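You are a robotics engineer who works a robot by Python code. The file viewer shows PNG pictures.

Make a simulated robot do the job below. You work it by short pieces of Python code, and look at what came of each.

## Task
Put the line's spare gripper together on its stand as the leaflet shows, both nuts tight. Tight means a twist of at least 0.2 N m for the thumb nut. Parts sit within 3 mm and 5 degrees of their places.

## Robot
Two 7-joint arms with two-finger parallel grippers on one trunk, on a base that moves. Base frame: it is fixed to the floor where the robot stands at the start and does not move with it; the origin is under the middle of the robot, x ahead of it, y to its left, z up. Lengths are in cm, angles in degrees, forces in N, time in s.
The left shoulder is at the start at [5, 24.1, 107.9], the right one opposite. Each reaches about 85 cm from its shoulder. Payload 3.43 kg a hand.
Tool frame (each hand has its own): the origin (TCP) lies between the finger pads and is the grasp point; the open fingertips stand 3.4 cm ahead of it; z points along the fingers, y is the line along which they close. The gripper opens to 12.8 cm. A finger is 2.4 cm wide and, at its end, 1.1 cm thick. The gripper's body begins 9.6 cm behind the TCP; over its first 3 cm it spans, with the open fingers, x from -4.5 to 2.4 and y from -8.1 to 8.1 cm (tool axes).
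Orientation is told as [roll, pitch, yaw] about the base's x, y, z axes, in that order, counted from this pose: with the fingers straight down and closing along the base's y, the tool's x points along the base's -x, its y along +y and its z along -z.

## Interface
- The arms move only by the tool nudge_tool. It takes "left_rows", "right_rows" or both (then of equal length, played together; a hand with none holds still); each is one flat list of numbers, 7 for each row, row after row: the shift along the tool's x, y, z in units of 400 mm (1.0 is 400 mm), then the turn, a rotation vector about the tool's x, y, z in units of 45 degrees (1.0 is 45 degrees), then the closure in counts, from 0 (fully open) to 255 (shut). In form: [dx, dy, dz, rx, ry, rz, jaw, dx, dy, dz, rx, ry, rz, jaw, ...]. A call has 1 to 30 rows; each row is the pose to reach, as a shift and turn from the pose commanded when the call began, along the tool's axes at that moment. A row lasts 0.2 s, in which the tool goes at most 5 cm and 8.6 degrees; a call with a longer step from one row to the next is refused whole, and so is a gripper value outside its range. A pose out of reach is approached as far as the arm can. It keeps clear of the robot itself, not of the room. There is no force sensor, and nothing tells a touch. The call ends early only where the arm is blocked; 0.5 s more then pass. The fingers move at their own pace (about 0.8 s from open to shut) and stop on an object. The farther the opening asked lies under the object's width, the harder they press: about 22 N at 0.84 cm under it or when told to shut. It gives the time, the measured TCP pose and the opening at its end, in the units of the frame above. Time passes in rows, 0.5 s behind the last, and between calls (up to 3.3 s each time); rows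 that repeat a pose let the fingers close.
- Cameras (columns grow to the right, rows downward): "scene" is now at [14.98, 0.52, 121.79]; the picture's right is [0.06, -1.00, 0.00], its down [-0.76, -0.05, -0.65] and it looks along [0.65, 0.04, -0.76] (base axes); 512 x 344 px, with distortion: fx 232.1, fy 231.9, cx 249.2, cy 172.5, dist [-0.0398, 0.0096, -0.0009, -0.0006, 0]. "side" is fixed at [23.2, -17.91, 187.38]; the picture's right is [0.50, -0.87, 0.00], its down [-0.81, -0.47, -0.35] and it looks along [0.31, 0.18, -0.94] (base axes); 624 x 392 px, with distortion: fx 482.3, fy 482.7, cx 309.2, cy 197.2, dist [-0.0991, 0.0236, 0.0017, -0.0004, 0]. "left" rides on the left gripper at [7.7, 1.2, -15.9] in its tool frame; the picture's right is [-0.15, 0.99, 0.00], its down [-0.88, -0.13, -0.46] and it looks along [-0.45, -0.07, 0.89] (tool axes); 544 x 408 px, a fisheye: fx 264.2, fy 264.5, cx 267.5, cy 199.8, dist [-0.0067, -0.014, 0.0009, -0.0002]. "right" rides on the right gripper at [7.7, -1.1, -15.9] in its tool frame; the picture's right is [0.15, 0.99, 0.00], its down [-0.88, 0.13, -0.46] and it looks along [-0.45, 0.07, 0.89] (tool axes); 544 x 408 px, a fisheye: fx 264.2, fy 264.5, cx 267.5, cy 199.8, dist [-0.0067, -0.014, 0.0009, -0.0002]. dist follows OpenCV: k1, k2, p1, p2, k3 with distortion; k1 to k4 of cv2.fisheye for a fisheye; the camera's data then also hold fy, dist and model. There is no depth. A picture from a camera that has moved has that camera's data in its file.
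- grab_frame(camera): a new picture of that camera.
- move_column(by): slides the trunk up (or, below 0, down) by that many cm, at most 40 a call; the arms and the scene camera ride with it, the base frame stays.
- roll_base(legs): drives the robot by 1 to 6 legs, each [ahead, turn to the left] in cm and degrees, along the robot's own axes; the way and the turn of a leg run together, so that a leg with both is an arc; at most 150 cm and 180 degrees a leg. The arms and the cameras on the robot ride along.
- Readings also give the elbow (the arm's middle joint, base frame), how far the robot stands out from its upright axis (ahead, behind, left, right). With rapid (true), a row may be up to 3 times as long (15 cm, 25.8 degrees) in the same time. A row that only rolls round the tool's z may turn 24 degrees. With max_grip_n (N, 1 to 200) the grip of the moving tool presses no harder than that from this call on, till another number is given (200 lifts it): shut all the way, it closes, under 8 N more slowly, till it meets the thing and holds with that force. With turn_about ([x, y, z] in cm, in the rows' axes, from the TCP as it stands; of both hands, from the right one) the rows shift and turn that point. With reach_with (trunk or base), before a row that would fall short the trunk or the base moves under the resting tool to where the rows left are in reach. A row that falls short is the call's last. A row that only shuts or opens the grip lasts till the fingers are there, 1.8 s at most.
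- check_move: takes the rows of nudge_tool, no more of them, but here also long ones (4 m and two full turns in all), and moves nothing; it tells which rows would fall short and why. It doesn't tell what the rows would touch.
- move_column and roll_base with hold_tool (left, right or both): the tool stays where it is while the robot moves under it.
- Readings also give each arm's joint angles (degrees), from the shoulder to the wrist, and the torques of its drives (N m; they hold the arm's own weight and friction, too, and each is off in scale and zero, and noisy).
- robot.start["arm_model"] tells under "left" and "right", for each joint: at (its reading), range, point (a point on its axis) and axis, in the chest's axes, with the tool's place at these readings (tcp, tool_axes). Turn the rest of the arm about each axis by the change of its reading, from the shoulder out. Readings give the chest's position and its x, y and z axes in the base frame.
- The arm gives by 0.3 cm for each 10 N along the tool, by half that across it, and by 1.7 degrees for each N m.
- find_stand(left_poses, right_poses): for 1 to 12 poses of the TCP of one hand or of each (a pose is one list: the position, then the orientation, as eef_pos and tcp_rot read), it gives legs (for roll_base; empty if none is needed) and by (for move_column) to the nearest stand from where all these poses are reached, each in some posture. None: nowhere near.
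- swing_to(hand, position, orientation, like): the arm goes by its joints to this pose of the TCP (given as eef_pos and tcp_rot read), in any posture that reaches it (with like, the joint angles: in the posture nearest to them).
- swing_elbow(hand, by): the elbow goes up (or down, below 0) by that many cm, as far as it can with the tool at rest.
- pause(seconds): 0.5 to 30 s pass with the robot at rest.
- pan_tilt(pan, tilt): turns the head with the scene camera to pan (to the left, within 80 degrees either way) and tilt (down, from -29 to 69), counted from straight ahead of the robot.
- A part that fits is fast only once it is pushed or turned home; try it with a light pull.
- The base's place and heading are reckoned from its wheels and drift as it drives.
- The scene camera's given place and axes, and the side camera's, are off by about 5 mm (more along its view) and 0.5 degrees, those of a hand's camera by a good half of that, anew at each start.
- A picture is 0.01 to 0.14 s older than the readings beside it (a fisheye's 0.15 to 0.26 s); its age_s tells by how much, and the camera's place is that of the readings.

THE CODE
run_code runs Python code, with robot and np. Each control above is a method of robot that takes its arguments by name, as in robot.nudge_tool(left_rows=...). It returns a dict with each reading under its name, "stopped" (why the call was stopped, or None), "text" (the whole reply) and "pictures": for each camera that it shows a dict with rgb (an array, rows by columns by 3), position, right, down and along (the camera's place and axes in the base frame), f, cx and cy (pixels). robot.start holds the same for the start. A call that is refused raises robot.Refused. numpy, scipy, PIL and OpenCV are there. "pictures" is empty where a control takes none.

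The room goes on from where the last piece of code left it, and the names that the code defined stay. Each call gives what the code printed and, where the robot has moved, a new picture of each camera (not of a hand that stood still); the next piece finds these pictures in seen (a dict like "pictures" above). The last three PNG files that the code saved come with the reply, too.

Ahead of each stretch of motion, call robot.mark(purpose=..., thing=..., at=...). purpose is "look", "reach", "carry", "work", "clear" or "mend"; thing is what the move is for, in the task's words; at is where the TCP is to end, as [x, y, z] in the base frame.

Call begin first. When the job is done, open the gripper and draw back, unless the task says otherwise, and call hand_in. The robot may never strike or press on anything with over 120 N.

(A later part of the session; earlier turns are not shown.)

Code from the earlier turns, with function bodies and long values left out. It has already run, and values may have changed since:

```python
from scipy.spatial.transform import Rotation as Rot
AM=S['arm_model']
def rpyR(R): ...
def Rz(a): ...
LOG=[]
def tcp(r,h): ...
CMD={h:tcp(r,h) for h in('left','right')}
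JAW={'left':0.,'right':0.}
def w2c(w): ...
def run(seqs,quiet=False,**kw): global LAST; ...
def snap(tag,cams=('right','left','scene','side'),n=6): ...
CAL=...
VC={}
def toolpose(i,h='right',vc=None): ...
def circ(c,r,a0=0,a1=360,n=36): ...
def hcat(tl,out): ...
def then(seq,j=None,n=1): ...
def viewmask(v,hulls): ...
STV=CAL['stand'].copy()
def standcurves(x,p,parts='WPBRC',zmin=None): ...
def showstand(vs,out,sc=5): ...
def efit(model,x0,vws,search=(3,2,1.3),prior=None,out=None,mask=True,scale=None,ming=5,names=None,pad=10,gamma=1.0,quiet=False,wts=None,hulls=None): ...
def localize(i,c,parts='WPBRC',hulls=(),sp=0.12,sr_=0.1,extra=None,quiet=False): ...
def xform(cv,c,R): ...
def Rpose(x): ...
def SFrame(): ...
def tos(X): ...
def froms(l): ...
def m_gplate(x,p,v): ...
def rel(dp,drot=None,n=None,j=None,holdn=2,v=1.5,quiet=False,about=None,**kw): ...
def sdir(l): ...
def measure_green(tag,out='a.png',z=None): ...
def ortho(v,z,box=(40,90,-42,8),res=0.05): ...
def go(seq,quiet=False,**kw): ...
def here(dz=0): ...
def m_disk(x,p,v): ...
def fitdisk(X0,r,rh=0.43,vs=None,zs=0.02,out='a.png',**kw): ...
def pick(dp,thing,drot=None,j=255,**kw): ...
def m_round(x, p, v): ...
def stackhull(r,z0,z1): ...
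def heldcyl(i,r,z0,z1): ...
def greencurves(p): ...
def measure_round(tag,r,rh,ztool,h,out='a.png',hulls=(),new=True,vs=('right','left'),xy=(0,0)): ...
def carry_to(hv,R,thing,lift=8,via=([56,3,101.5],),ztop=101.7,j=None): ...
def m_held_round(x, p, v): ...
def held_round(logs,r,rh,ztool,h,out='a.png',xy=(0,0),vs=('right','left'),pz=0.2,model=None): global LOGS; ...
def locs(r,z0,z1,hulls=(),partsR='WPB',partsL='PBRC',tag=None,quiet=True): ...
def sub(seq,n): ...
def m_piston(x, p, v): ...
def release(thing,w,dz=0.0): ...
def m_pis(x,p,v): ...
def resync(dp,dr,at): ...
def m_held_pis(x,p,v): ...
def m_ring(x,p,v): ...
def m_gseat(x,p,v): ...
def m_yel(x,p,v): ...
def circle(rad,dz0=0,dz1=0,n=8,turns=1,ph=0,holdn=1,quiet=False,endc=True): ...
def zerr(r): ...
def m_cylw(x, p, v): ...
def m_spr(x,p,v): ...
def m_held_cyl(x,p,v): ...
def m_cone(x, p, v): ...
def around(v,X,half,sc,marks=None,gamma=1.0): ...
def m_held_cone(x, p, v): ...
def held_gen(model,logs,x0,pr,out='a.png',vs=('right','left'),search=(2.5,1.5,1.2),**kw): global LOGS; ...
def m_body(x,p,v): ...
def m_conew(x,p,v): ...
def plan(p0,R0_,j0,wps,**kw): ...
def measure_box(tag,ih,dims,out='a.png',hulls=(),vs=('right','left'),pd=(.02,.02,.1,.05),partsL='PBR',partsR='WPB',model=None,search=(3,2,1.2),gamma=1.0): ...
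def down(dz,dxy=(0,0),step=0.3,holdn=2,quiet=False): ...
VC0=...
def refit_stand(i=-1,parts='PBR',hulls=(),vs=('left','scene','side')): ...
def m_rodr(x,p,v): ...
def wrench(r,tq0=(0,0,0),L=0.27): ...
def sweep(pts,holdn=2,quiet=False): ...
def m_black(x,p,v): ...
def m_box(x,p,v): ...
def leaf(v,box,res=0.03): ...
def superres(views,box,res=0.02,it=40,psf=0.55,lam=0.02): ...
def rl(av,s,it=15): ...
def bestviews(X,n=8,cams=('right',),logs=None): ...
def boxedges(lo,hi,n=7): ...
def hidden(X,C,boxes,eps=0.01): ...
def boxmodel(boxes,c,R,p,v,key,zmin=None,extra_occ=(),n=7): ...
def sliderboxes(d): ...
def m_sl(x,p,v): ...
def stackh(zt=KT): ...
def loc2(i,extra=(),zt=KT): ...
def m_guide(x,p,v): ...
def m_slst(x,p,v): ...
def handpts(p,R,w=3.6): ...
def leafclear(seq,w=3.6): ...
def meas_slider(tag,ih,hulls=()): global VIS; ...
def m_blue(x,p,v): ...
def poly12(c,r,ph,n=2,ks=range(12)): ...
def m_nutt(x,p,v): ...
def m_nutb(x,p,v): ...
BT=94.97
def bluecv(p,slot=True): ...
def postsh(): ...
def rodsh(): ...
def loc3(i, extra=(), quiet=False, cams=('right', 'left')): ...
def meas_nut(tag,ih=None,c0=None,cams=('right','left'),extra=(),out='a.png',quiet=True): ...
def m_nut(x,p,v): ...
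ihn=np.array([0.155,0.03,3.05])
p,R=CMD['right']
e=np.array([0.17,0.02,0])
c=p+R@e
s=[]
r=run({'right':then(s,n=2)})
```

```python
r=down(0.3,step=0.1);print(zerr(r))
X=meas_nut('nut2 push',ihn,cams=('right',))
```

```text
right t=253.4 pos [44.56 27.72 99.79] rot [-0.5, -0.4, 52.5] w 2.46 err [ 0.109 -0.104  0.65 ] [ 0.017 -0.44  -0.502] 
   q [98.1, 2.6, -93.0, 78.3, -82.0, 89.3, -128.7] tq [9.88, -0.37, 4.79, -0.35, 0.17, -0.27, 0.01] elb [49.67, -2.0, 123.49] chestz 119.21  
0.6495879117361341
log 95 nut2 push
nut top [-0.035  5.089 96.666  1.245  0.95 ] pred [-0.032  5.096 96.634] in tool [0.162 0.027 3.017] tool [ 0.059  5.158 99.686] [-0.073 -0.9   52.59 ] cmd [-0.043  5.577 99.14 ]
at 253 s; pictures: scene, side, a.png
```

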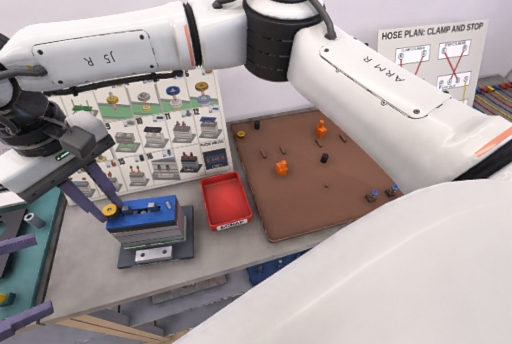

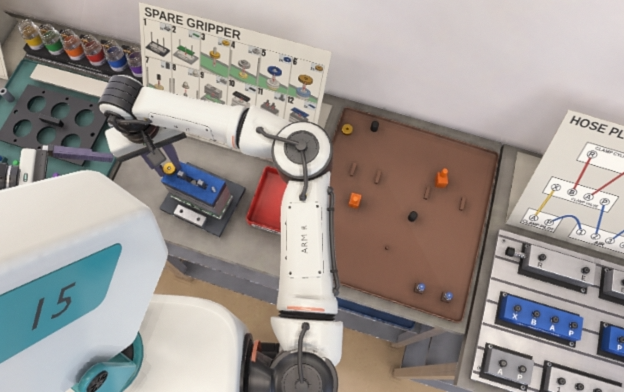

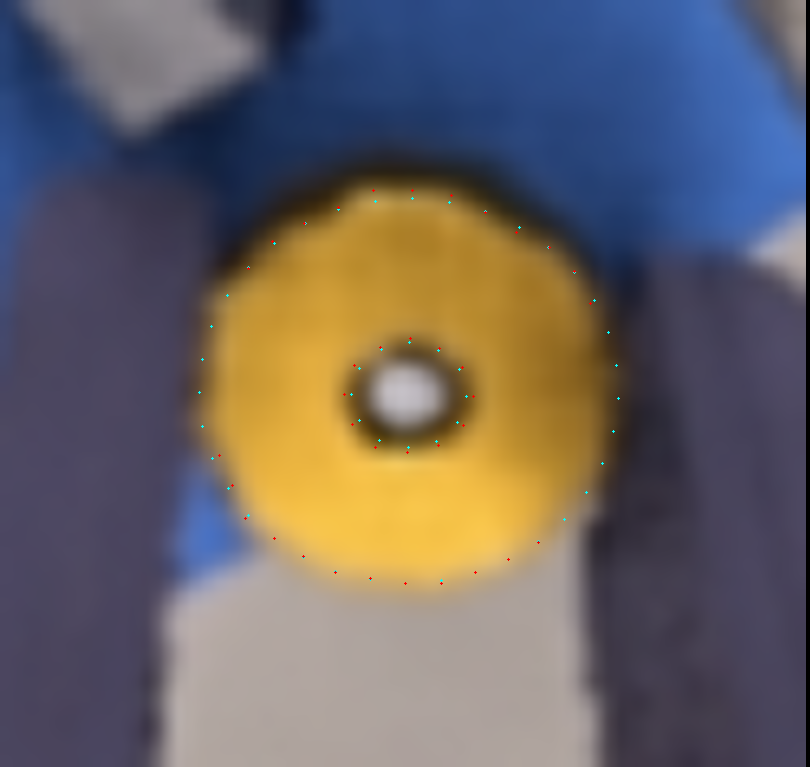

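```python
def rodtool(tag,ztop,y=5.18,out='a.png'):
    # the nut's top in the tool frame, from the hand camera alone
    if tag: snap(tag)
    i=len(LOG)-1;c=froms([0,y,ztop]);hn=[[q for z in(0,-1.0) for q in circ(c+[0,0,z],1.35,n=16)[0]]]
    loc3(i,hn,quiet=True);tp,tR=toolpose(i)
    X=efit(m_nut,[0,y,ztop,1.26,0.97],[(i,'right')],prior=[.3,.3,.01,.05,.01],out=out,quiet=True,search=(3,2,1.2),pad=14)
    e=tR.T@(froms(X[:3])-tp);print('nut',X[:4],'in tool',e,'tool',tos(tp),rpyR(tR),'cmd',tos(LOG[i]['cmd'][0]),'reading',tos(LOG[i]['r']['right_eef_pos']));return e
robot.mark(purpose="work",thing="thumb nut",at=list(here(1.5)))
p,R=CMD['right'];jo=w2c(3.1);q=p+[0,0,0.3];q2=p+[0,0,1.35]+R@[0.17,0.02,0]
r=run({'right':[(q,R,255),(q,R,jo),((q+q2)/2,R,jo),(q2,R,jo),(q2,R,jo),(q2,R,jo)]})
e1=rodtool('nut2 above a',96.7,out='b.png');R1=toolpose(len(LOG)-1)[1]
s=[(q2,R@Rz(96*k/5),jo) for k in range(1,6)]
r=run({'right':then(s,n=2)})
e2=rodtool('nut2 above b',96.7)
Rd=Rz(96)[:2,:2];ax=np.linalg.solve(np.eye(2)-Rd.T,e2[:2]-Rd.T@e1[:2]);print('roll axis in the tool frame',ax)
```

```text
right t=255.1 pos [ 44.34  27.61 100.94] rot [-0.5, -0.4, 52.5] w 3.15 err [ 0.008 -0.09   0.45 ] [ 0.017 -0.44  -0.502] 
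   q [99.1, 2.6, -92.2, 78.6, -81.2, 90.3, -128.3] tq [11.57, 0.22, 6.24, -1.25, 0.0, 0.05, 0.01] elb [49.73, -1.79, 123.9] chestz 119.2  
log 96 nut2 above a
nut [-0.054  4.972 96.7    1.223] in tool [ 0.065 -0.096  3.899] tool [ -0.123   5.023 100.6  ] [ 0.165 -1.085 52.595] cmd [ -0.171   5.464 100.49 ] reading [ -0.171   5.373 100.94 ]
right t=256.6 pos [ 44.38  27.59 100.89] rot [0.3, -0.2, -43.5] w 3.15 err [ 0.048 -0.11   0.4  ] [ 0.082 -0.151 -0.499] 
   q [103.2, 2.6, -97.2, 78.7, -76.1, 86.1, -33.2] tq [11.36, 1.38, 6.36, -1.26, -0.03, 0.04, -0.04] elb [49.07, -2.24, 125.97] chestz 119.17  
log 97 nut2 above b
nut [ 0.019  5.162 96.7    1.27 ] in tool [-0.179 -0.028  4.044] tool [ -0.103   5.304 100.744] [  0.345  -0.119 -43.1  ] cmd [ -0.171   5.464 100.49 ] reading [ -0.132   5.35  100.89 ]
roll axis in the tool frame [-0.027  0.047]
at 257 s; pictures: scene, right, side, b.png, a.png
```

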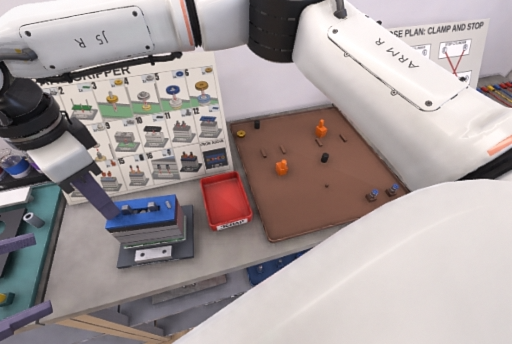

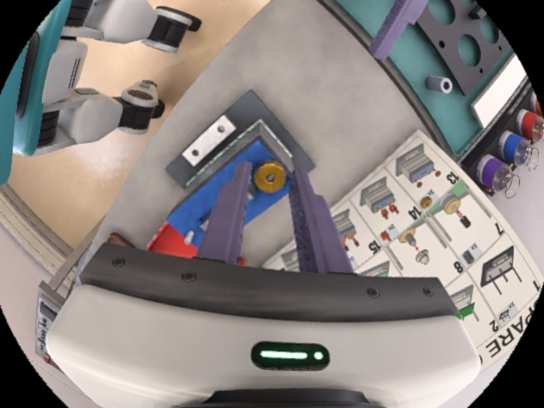

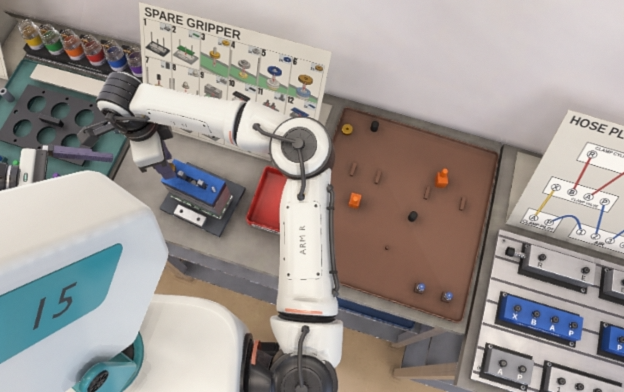

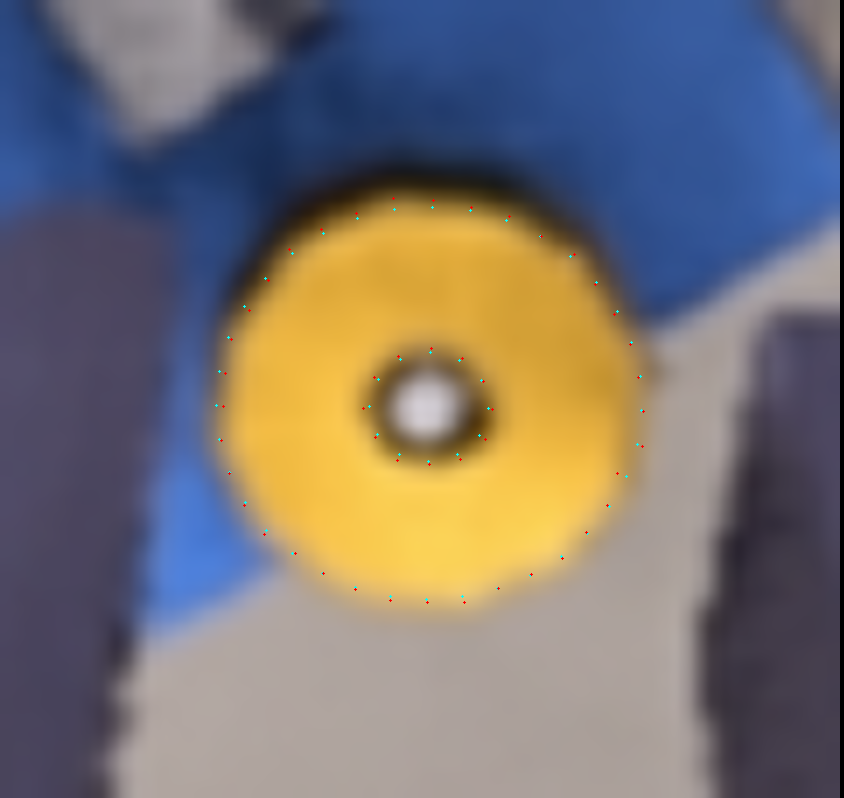

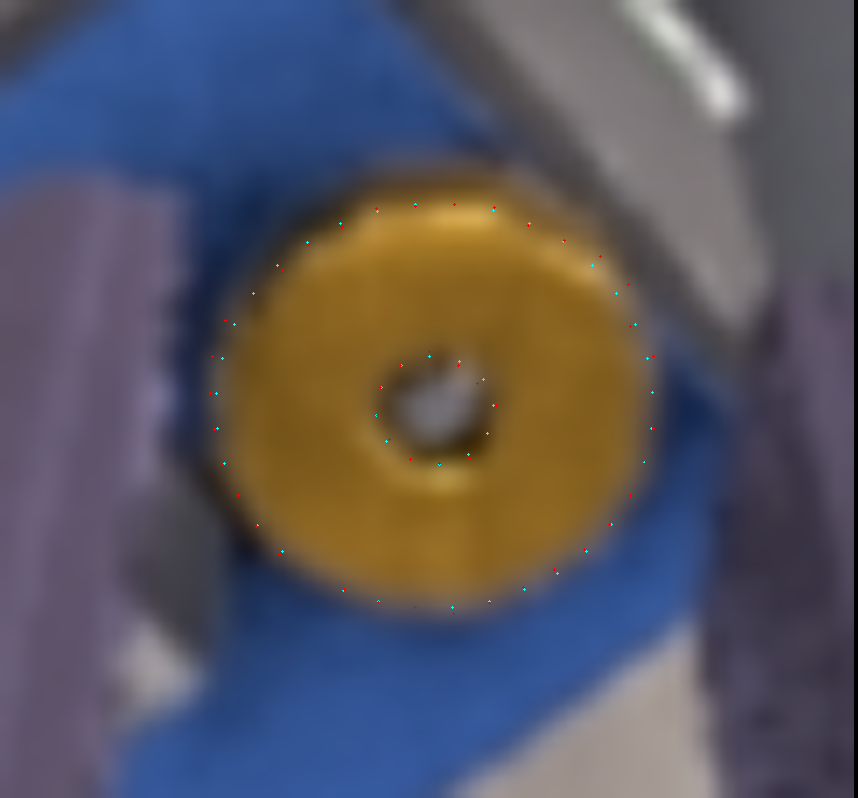

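```python
AX=np.array([-0.05,0.025])
p,R=CMD['right'];d=R@[-0.13,-0.05,0]
s=[(p+d+[0,0,-z],R,jo) for z in(0.1,0.7,1.4,1.85)]
r=run({'right':then(s,n=2)});print(zerr(r))
X=meas_nut('nut2 ready',c0=[0,5.18,96.7])
```

```text
right t=257.9 pos [44.62 27.54 98.83] rot [0.3, 0.0, -43.3] w 3.15 err [ 0.227 -0.035  0.19 ] [ 0.219 -0.005 -0.3  ] 
   q [101.5, 2.8, -98.4, 79.2, -77.5, 84.4, -33.2] tq [11.98, 1.29, 6.51, -1.03, 0.05, 0.11, 0.01] elb [49.49, -2.18, 125.22] chestz 119.17  
0.18978794421684597
log 98 nut2 ready
Traceback (most recent call last):
  File "code140", line 29, in meas_nut
    i=len(LOG)-1;tp,tR=toolpose(i);c=tp+tR@ih if c0 is None else froms(c0)
                       ~~~~~~~~^^^
  File "code17", line 36, in toolpose
    if ('tp',h) not in L: L[('tp',h)]=toolprior(L,h)
                                      ~~~~~~~~~^^^^^
  File "code17", line 26, in toolprior
    t,Rf,_,_=fkj(h,L['r'][h+'_joint angles']);Cx=np.array(L['r']['chest axes']).T
             ~~~^^^^^^^^^^^^^^^^^^^^^^^^^^^^^
  File "code6", line 13, in fkj
    a=AX[hand][i];p=PT[hand][i]
      ~~^^^^^^
IndexError: only integers, slices (`:`), ellipsis (`...`), numpy.newaxis (`None`) and integer or boolean arrays are valid indices
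at 258 s; pictures: scene, right, side
```

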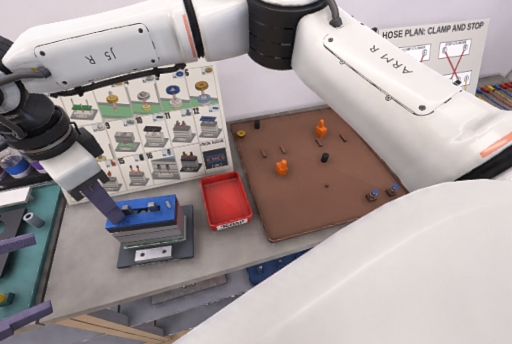

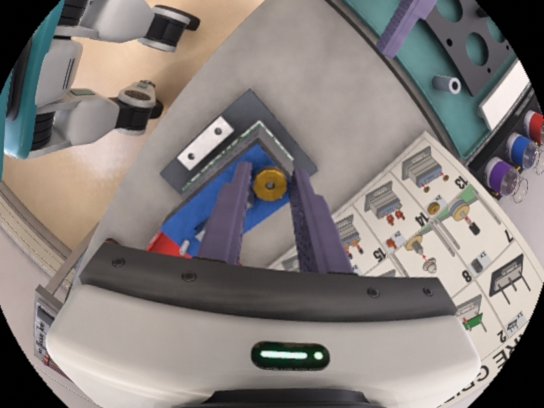

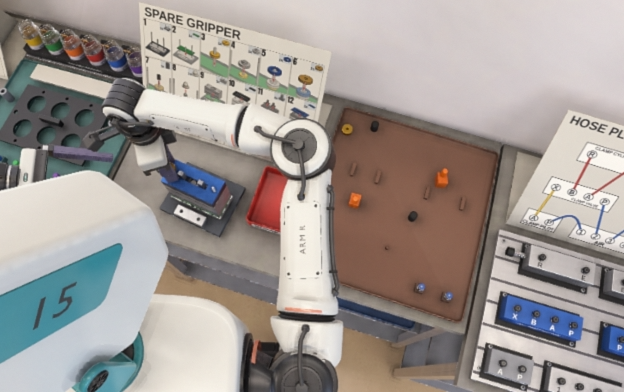

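```python
import linecache,re
RAX=np.array([-0.05,0.025])
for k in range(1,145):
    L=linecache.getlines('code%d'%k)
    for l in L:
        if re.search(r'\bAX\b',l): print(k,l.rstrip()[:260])
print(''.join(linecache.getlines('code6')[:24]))
```

```text
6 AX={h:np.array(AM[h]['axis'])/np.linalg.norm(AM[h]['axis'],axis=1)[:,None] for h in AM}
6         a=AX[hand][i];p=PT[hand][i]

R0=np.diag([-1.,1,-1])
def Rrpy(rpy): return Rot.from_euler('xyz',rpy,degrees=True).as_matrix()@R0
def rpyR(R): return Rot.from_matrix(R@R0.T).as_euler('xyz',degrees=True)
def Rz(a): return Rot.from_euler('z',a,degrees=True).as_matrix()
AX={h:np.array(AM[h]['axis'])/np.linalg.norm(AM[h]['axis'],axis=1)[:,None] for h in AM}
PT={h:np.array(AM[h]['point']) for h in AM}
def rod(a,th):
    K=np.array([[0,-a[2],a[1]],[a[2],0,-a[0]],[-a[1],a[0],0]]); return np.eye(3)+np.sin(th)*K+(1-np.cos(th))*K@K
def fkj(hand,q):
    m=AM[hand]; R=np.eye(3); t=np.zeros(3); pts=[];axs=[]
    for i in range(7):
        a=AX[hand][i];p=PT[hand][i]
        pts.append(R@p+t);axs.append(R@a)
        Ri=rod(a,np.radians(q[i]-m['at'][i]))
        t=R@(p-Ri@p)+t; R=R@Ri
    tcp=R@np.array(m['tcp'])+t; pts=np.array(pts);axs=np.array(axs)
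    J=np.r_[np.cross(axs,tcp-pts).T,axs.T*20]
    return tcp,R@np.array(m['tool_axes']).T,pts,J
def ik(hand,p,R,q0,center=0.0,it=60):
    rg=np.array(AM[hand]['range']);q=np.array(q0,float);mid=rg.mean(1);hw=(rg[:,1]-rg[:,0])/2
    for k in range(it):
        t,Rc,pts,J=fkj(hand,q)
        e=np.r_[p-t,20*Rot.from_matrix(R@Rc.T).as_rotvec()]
at 258 s; pictures: none, as the robot has not moved
```

```python
AX={h:np.array(AM[h]['axis'])/np.linalg.norm(AM[h]['axis'],axis=1)[:,None] for h in AM}
X=meas_nut(None,c0=[0,5.18,96.7],quiet=False)
i=len(LOG)-1
hcat([around((i,'right'),froms(X[:3]),45,8),around((i,'left'),froms(X[:3]),28,12)],'b.png')
```

```text
loc (98, 'right') [-0.003 -0.064  0.055  0.004 -0.011  0.095] n 94 rms 0.18
loc (98, 'left') [-0.035  0.006 -0.083 -0.014 -0.003  0.022] n 74 rms 0.16
nut top [ 0.023  5.169 96.779  1.257  0.912] pred [ 0.    5.18 96.7 ] in tool [-0.006 -0.056  2.139] tool [ 0.051  5.204 98.919] [  0.318  -0.024 -43.25 ] cmd [-0.121  5.334 98.64 ]
at 258 s; pictures: a.png, b.png
```

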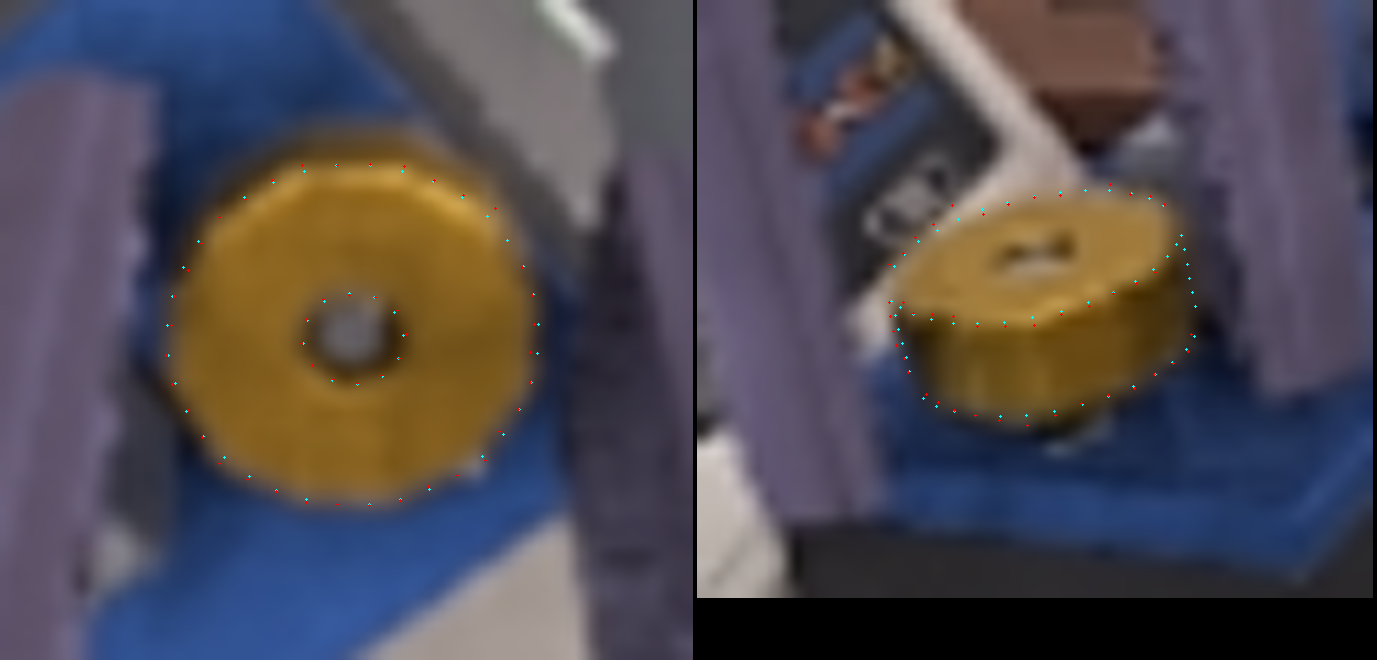

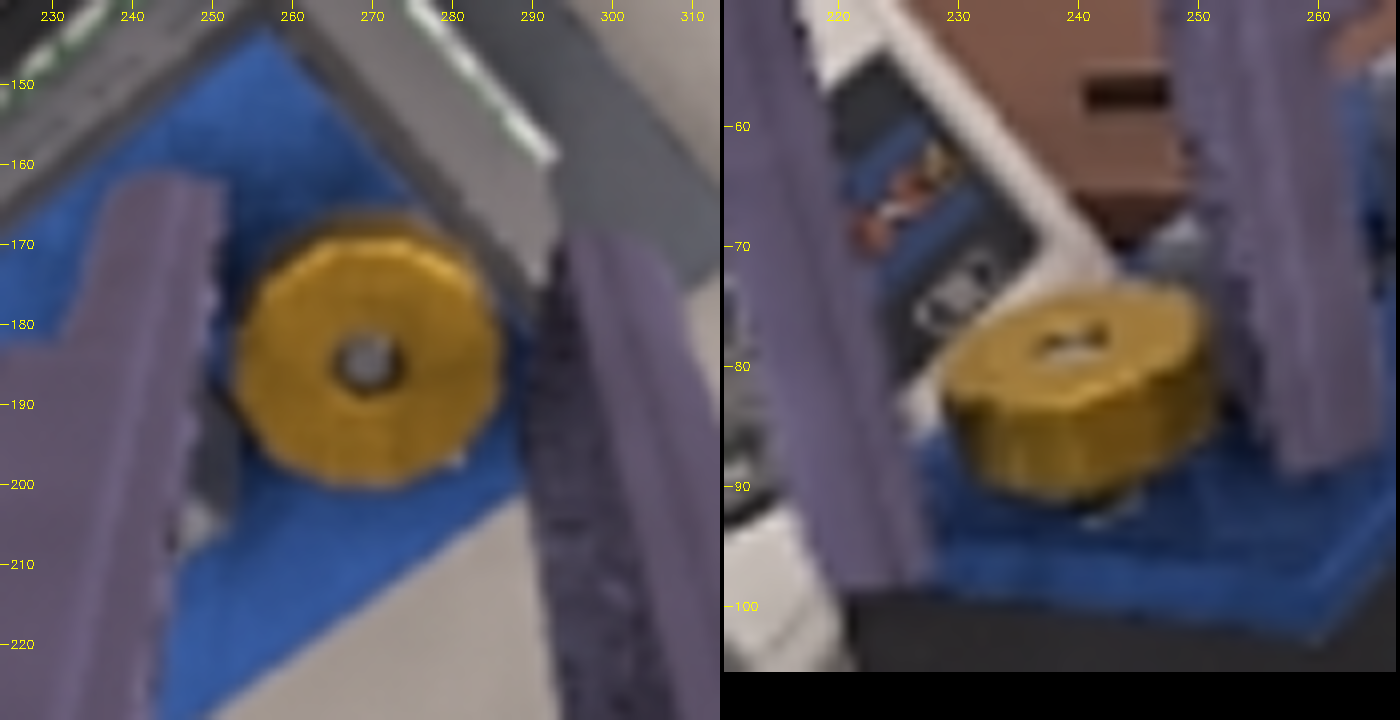

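```python
def stroke(ang=84,wg=2.0,feed=0.08,n=4,d0=(0,0,0),holdn=1):
    p,R=CMD['right'];p=p+d0;jg=w2c(wg);j0=JAW['right']
    s=([(p,R,j0)] if np.linalg.norm(d0)>0 else [])+[(p,R,jg)]+[(p+[0,0,-feed*k/n],R@Rz(ang*k/n),jg) for k in range(1,n+1)]
    r=run({'right':then(s,n=holdn)},quiet=True)
    print('stroke: t %.1f w %.2f tq'%(r['time'],r['right_gripper_width']),r['right_joint torques'],'yaw err %.2f'%np.degrees(Rot.from_matrix(tcp(r,'right')[1]@CMD['right'][1].T).as_rotvec())[2],'err',r['right_eef_pos']-CMD['right'][0]);return r
def back(ang=84,feed=0.08,n=4,holdn=0):
    p,R=CMD['right'];s=[(p,R,jo)]+[(p+[0,0,feed*k/n],R@Rz(-ang*k/n),jo) for k in range(1,n+1)]
    return run({'right':then(s,n=holdn)},quiet=True)
robot.mark(purpose="work",thing="thumb nut",at=list(here(0.25)))
r=stroke(d0=CMD['right'][1]@[0.03,-0.06,0])
snap('nut2 stroke1 end');i=len(LOG)-1
hcat([around((i,'right'),froms([0,5.18,96.7]),45,8),around((i,'left'),froms([0,5.18,96.7]),28,12)],'b.png')
r=back(holdn=2)
X=meas_nut('nut2 after 1',c0=[0,5.18,96.7])
```

```text
stroke: t 260.2 w 2.52 tq [11.46, 2.36, 4.76, -2.06, -0.52, 0.03, 0.02] yaw err -0.70 err [ 0.04  -0.101  0.45 ]
log 99 nut2 stroke1 end
log 100 nut2 after 1
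nut top [ 0.006  5.176 96.766  1.259  0.901] pred [ 0.    5.18 96.7 ] in tool [-0.069  0.003  2.094] tool [-0.051  5.221 98.861] [  0.271  -0.071 -43.694] cmd [-0.185  5.316 98.64 ]
at 262 s; pictures: scene, side, b.png, a.png
```

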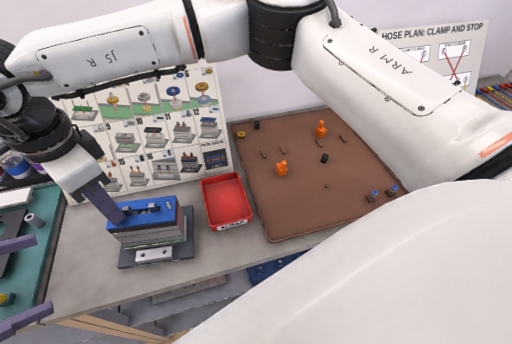

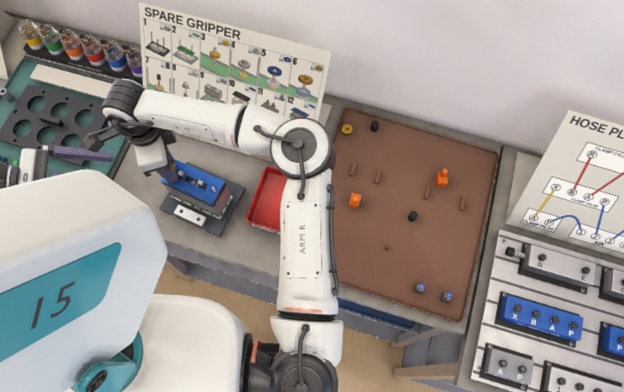

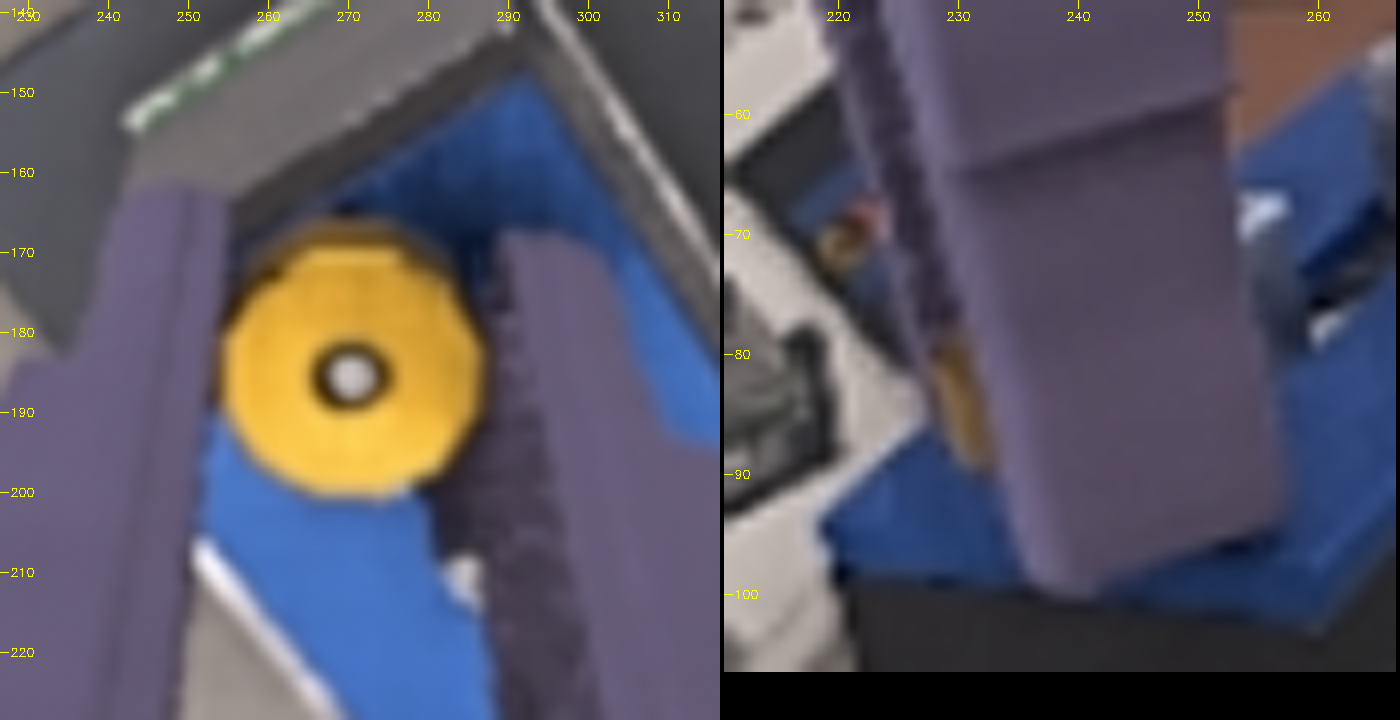

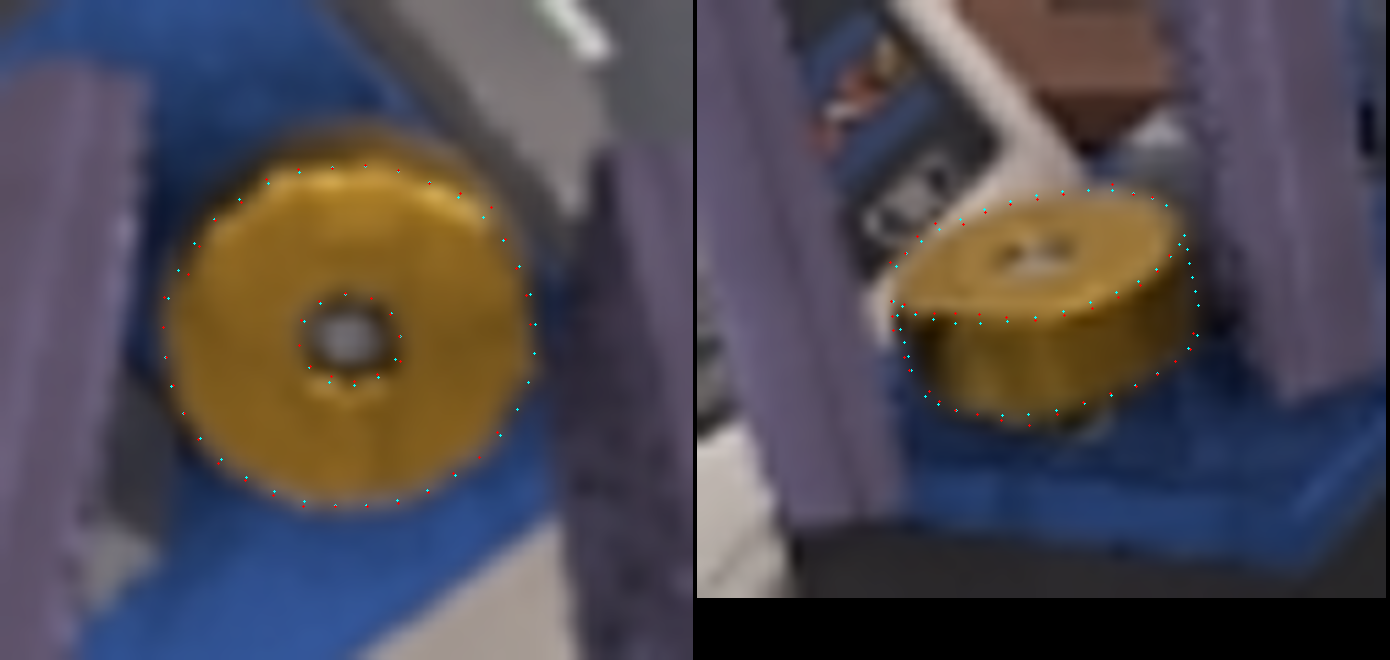

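```python
def cycles(m,ang=84,wg=2.0,feed=0.05,n=4,holdn=2,dz=0.0):
    p,R=CMD['right'];jg=w2c(wg);s=[]
    for c in range(m):
        q=p+[0,0,-dz*c]
        s+=[(q,R,jg)]+[(q+[0,0,-feed*k/n],R@Rz(ang*k/n),jg) for k in range(1,n+1)]
        s+=[(s[-1][0],s[-1][1],jo)]+[(q+[0,0,-feed+(feed-dz)*k/n],R@Rz(ang*(n-k)/n),jo) for k in range(1,n+1)]
    return run({'right':then(s,n=holdn)})
r=cycles(3,holdn=0)
X=meas_nut('nut2 after 4',c0=[0,5.18,96.7])
```

```text
right t=272.0 pos [44.39 27.53 98.94] rot [0.1, -0.6, -43.2] w 3.1 err [ 0.06  -0.021  0.3  ] [-0.337 -0.306 -0.2  ] 
   q [101.3, 2.4, -98.4, 79.1, -77.8, 84.8, -33.0] tq [11.69, 0.46, 6.19, -1.47, 0.04, 0.09, 0.06] elb [49.23, -1.81, 124.87] chestz 119.22  
log 101 nut2 after 4
nut top [-0.002  5.215 96.691  1.259  0.901] pred [ 0.    5.18 96.7 ] in tool [0.018 0.001 2.145] tool [-0.01   5.2   98.836] [  0.388  -0.331 -44.605] cmd [-0.185  5.316 98.64 ]
at 272 s; pictures: scene, side, a.png
```

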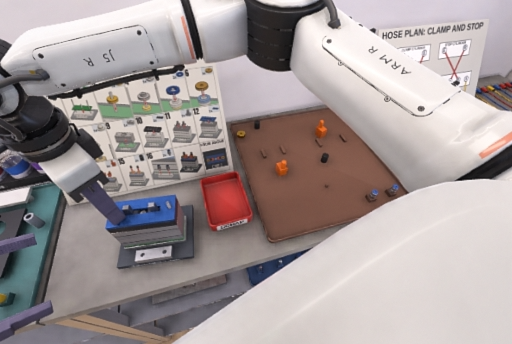

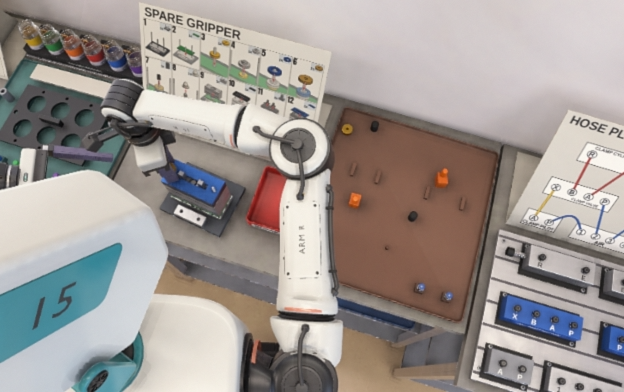

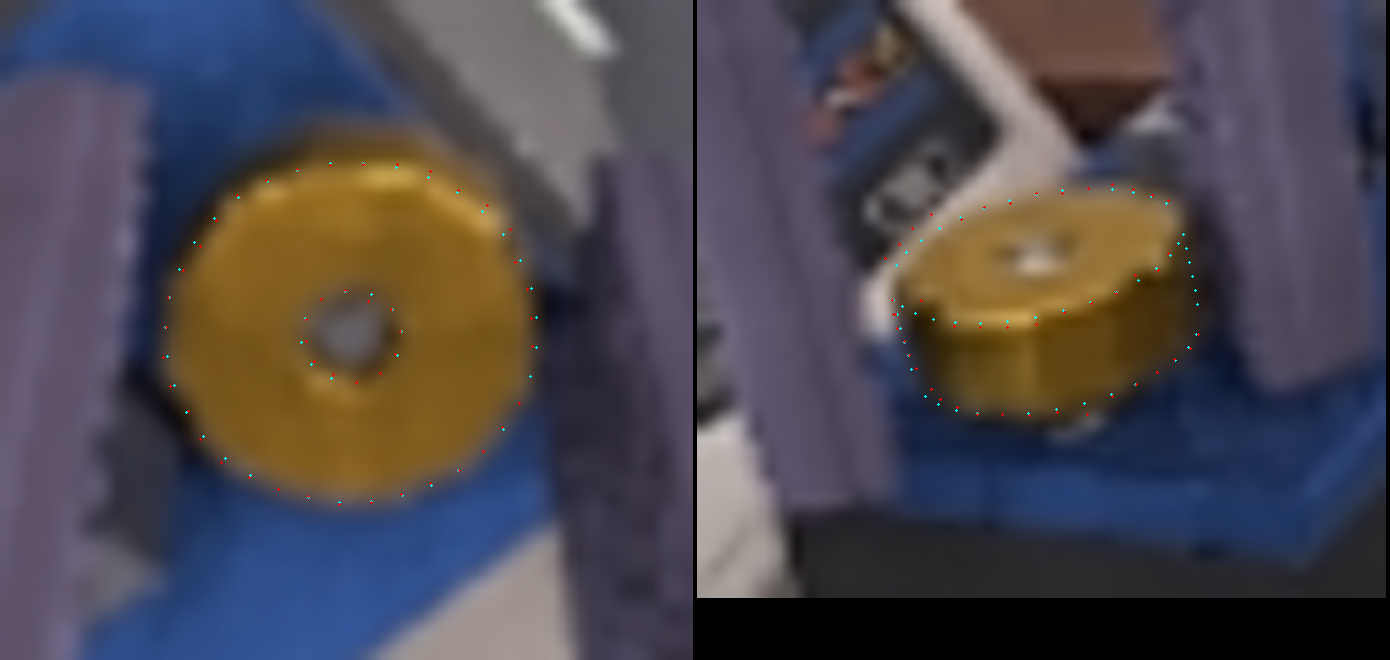

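```python
for k in range(2):
    r=cycles(6,feed=0.03,holdn=0)
    X=meas_nut('nut2 after %d'%(10+6*k),c0=[0,5.18,X[2]-0.15])
    if abs(X[2]-(96.54-0.15*k))>0.06: break
```

```text
right t=291.4 pos [44.32 27.49 98.87] rot [0.4, 0.0, -42.9] w 3.05 err [-0.01  -0.061  0.23 ] [ 0.293 -0.073  0.101] 
   q [101.1, 3.0, -97.7, 79.6, -78.0, 84.9, -33.2] tq [11.47, 0.95, 6.47, -1.51, 0.07, 0.05, 0.05] elb [49.48, -2.11, 124.74] chestz 118.97  
log 102 nut2 after 10
nut top [ 0.006  5.16  96.539  1.258  0.906] pred [ 0.     5.18  96.541] in tool [-0.02   0.007  2.338] tool [-0.03   5.157 98.877] [  0.544  -0.055 -45.393] cmd [-0.185  5.316 98.64 ]
right t=310.6 pos [44.31 27.4  98.92] rot [0.1, -0.3, -43.2] w 3.14 err [-0.02  -0.151  0.28 ] [-0.132 -0.087 -0.2  ] 
   q [101.2, 2.8, -98.0, 79.4, -77.9, 85.1, -33.0] tq [11.43, 0.41, 6.29, -1.5, 0.04, 0.12, 0.02] elb [49.5, -1.91, 124.87] chestz 119.16  
log 103 nut2 after 16
nut top [ 0.046  5.09  96.359  1.26   0.925] pred [ 0.     5.18  96.389] in tool [0.006 0.142 2.476] tool [-0.075  4.977 98.834] [  0.529   0.221 -47.572] cmd [-0.185  5.316 98.64 ]
at 311 s; pictures: scene, side, a.png
```

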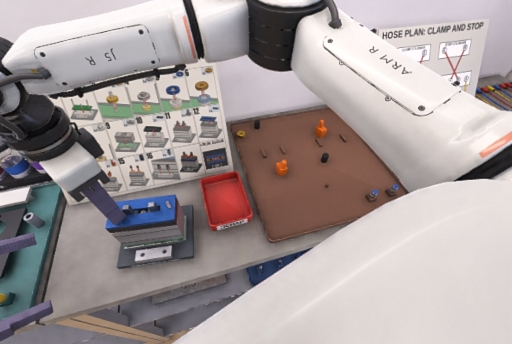

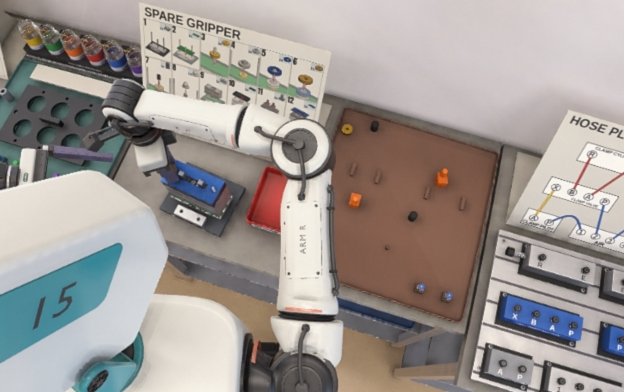

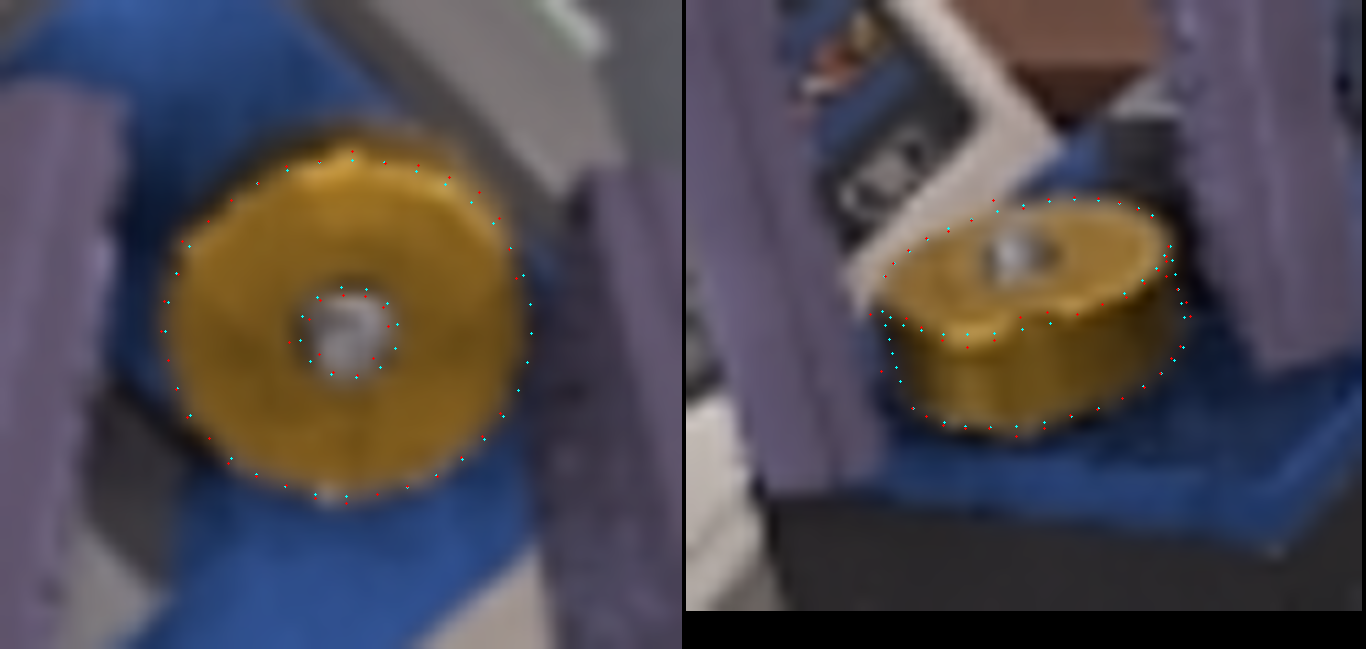

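```python
def standcheck(i=-1,commit=False,extra=()):
    if i<0:i+=len(LOG)
    st=CAL['stand'].copy();sv={c:VC.get((i,c)) for c in('left','scene')}
    for c in('left','scene'): VC[(i,c)]=VC0[c].copy()
    def m(x,p,v):
        s=st.copy();s[:3]=x;return standcurves(s,p,'PB')
    x=efit(m,st[:3],[(i,c) for c in('left','scene','side')],hulls=stackh(BT)+list(extra),search=(3,2,1.2),quiet=True)
    print('stand',x,'change',x-st[:3])
    if commit: CAL['stand'][:3]=x;STV[:3]=x
    return x
X=meas_nut('nut2 after 16b',c0=[0,5.18,96.38],quiet=False)
standcheck(84);standcheck(98);standcheck()
i=len(LOG)-1
hcat([around((k,'left'),froms([0,5.18,96]),22,10,gamma=0.7) for k in(98,102,i)],'b.png')
```

```text
log 104 nut2 after 16b
loc (104, 'right') [ 0.157 -0.186 -0.047  0.698  0.029 -4.388] n 90 rms 0.24
loc (104, 'left') [ 0.002 -0.001 -0.083 -0.017  0.017  0.036] n 72 rms 0.17
nut top [ 0.047  5.094 96.358  1.26   0.924] pred [ 0.    5.18 96.38] in tool [0.007 0.142 2.476] tool [-0.073  4.981 98.833] [  0.511   0.211 -47.576] cmd [-0.185  5.316 98.64 ]
stand [44.986 22.26   4.735] change [ 0.024 -0.01  -0.089]
stand [44.984 22.264  4.773] change [ 0.023 -0.006 -0.05 ]
stand [44.967 22.265  4.782] change [ 0.005 -0.005 -0.042]
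at 311 s; pictures: a.png, b.png
```

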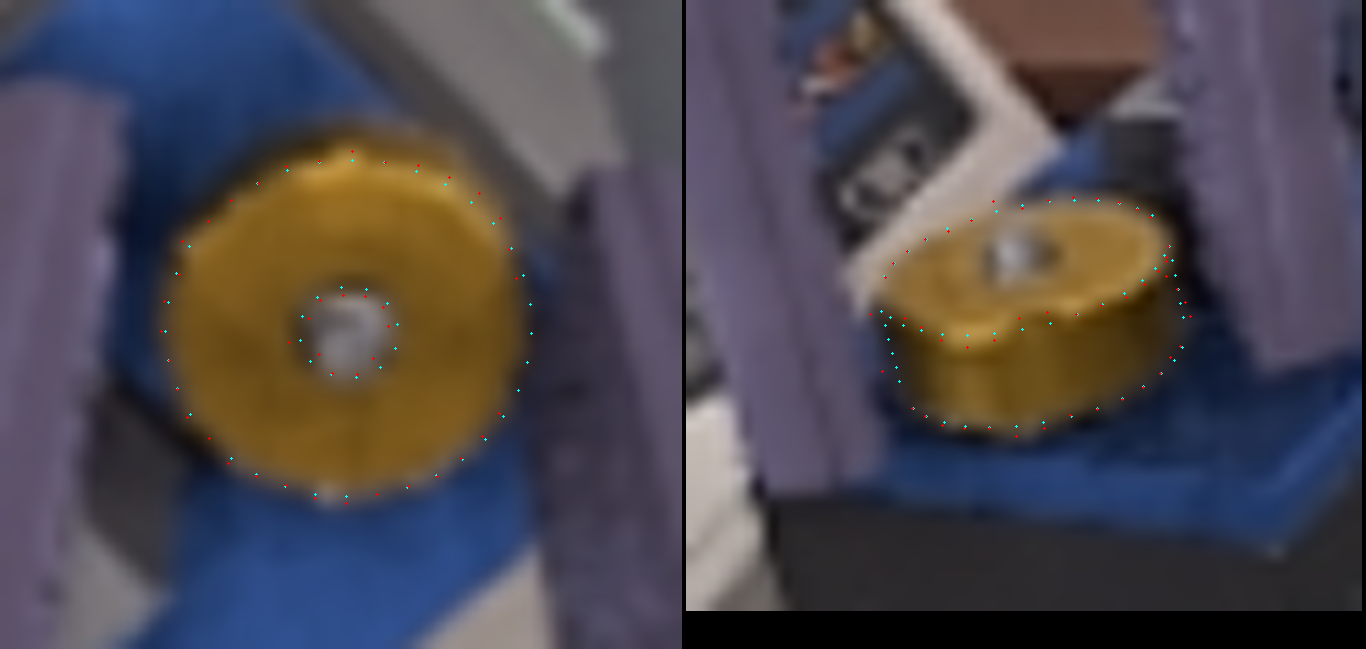

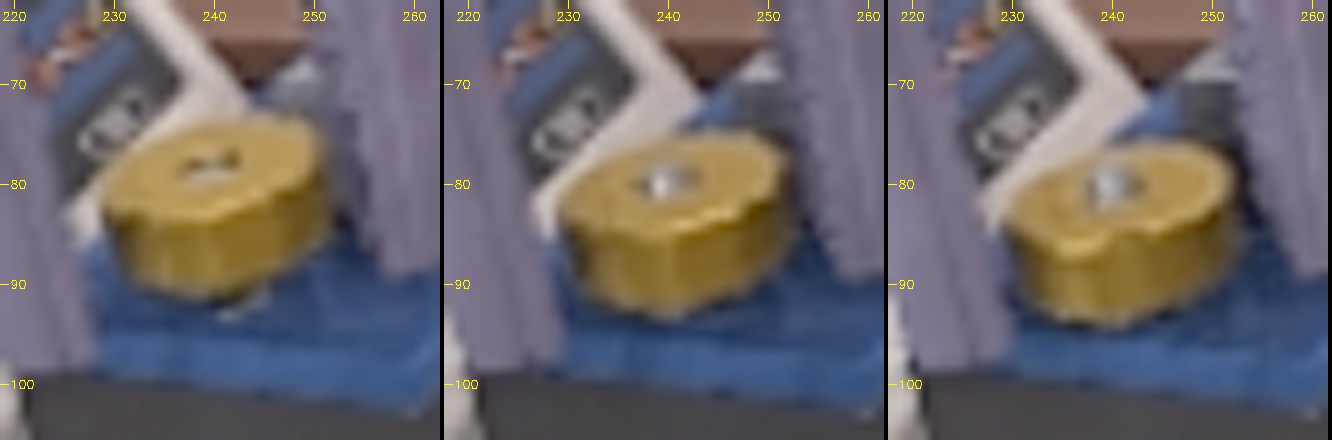

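```python
def onecycle(first=False,ang=84,wg=2.0,feed=0.03,n=4,bang=None):
    p,R=CMD['right'];jg=w2c(wg);s=[]
    if not first:
        bang=ang if bang is None else bang
        s+=[(p,R,jo)]+[(p+[0,0,feed*k/n],R@Rz(-bang*k/n),jo) for k in range(1,n+1)];p,R=s[-1][:2]
    s+=[(p,R,jg)]+[(p+[0,0,-feed*k/n],R@Rz(ang*k/n),jg) for k in range(1,n+1)]
    r=run({'right':s},quiet=True)
    print('stroke: t %.1f w %.2f tq'%(r['time'],r['right_gripper_width']),r['right_joint torques'],'yaw err %.2f'%np.degrees(Rot.from_matrix(tcp(r,'right')[1]@CMD['right'][1].T).as_rotvec())[2],'err',r['right_eef_pos']-CMD['right'][0]);return r
for k in range(7):
    r=onecycle(first=(k==0))
    if abs(r['right_joint torques'][6])>0.11: break
snap('nut2 near tight');standcheck()
i=len(LOG)-1
hcat([around((i,'right'),froms([0,5.18,96.3]),45,8),around((i,'left'),froms([0,5.18,96.3]),28,12)],'b.png')
```

```text
stroke: t 312.4 w 2.52 tq [12.12, 1.54, 5.51, -2.34, -0.37, 0.33, 0.1] yaw err -0.10 err [-0.04  -0.161  0.33 ]
stroke: t 316.2 w 2.52 tq [11.6, 2.36, 5.94, -2.08, -0.4, 0.17, 0.01] yaw err -0.30 err [-0.    -0.111  0.35 ]
stroke: t 320.1 w 2.54 tq [11.8, 0.72, 6.06, -1.71, 0.11, 0.11, 0.11] yaw err -0.40 err [ 0.11  -0.001  0.19 ]
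stroke: t 324.1 w 2.50 tq [11.98, 0.99, 7.34, -2.05, -0.03, -0.13, -0.01] yaw err -0.40 err [ 0.1   -0.041  0.19 ]
stroke: t 327.9 w 2.55 tq [11.9, 2.67, 5.88, -2.34, -0.49, 0.1, 0.05] yaw err -0.50 err [ 0.02  -0.151  0.49 ]
stroke: t 331.9 w 2.55 tq [12.3, 1.67, 5.81, -2.14, -0.38, 0.15, 0.08] yaw err -0.30 err [ 0.09  -0.041  0.38 ]
stroke: t 336.0 w 2.52 tq [10.31, 0.55, 5.43, -1.85, 0.0, 0.1, 0.01] yaw err -0.50 err [0.11  0.039 0.37 ]
log 105 nut2 near tight
stand [44.975 22.259  4.788] change [ 0.013 -0.011 -0.035]
at 336 s; pictures: scene, right, side, b.png
```

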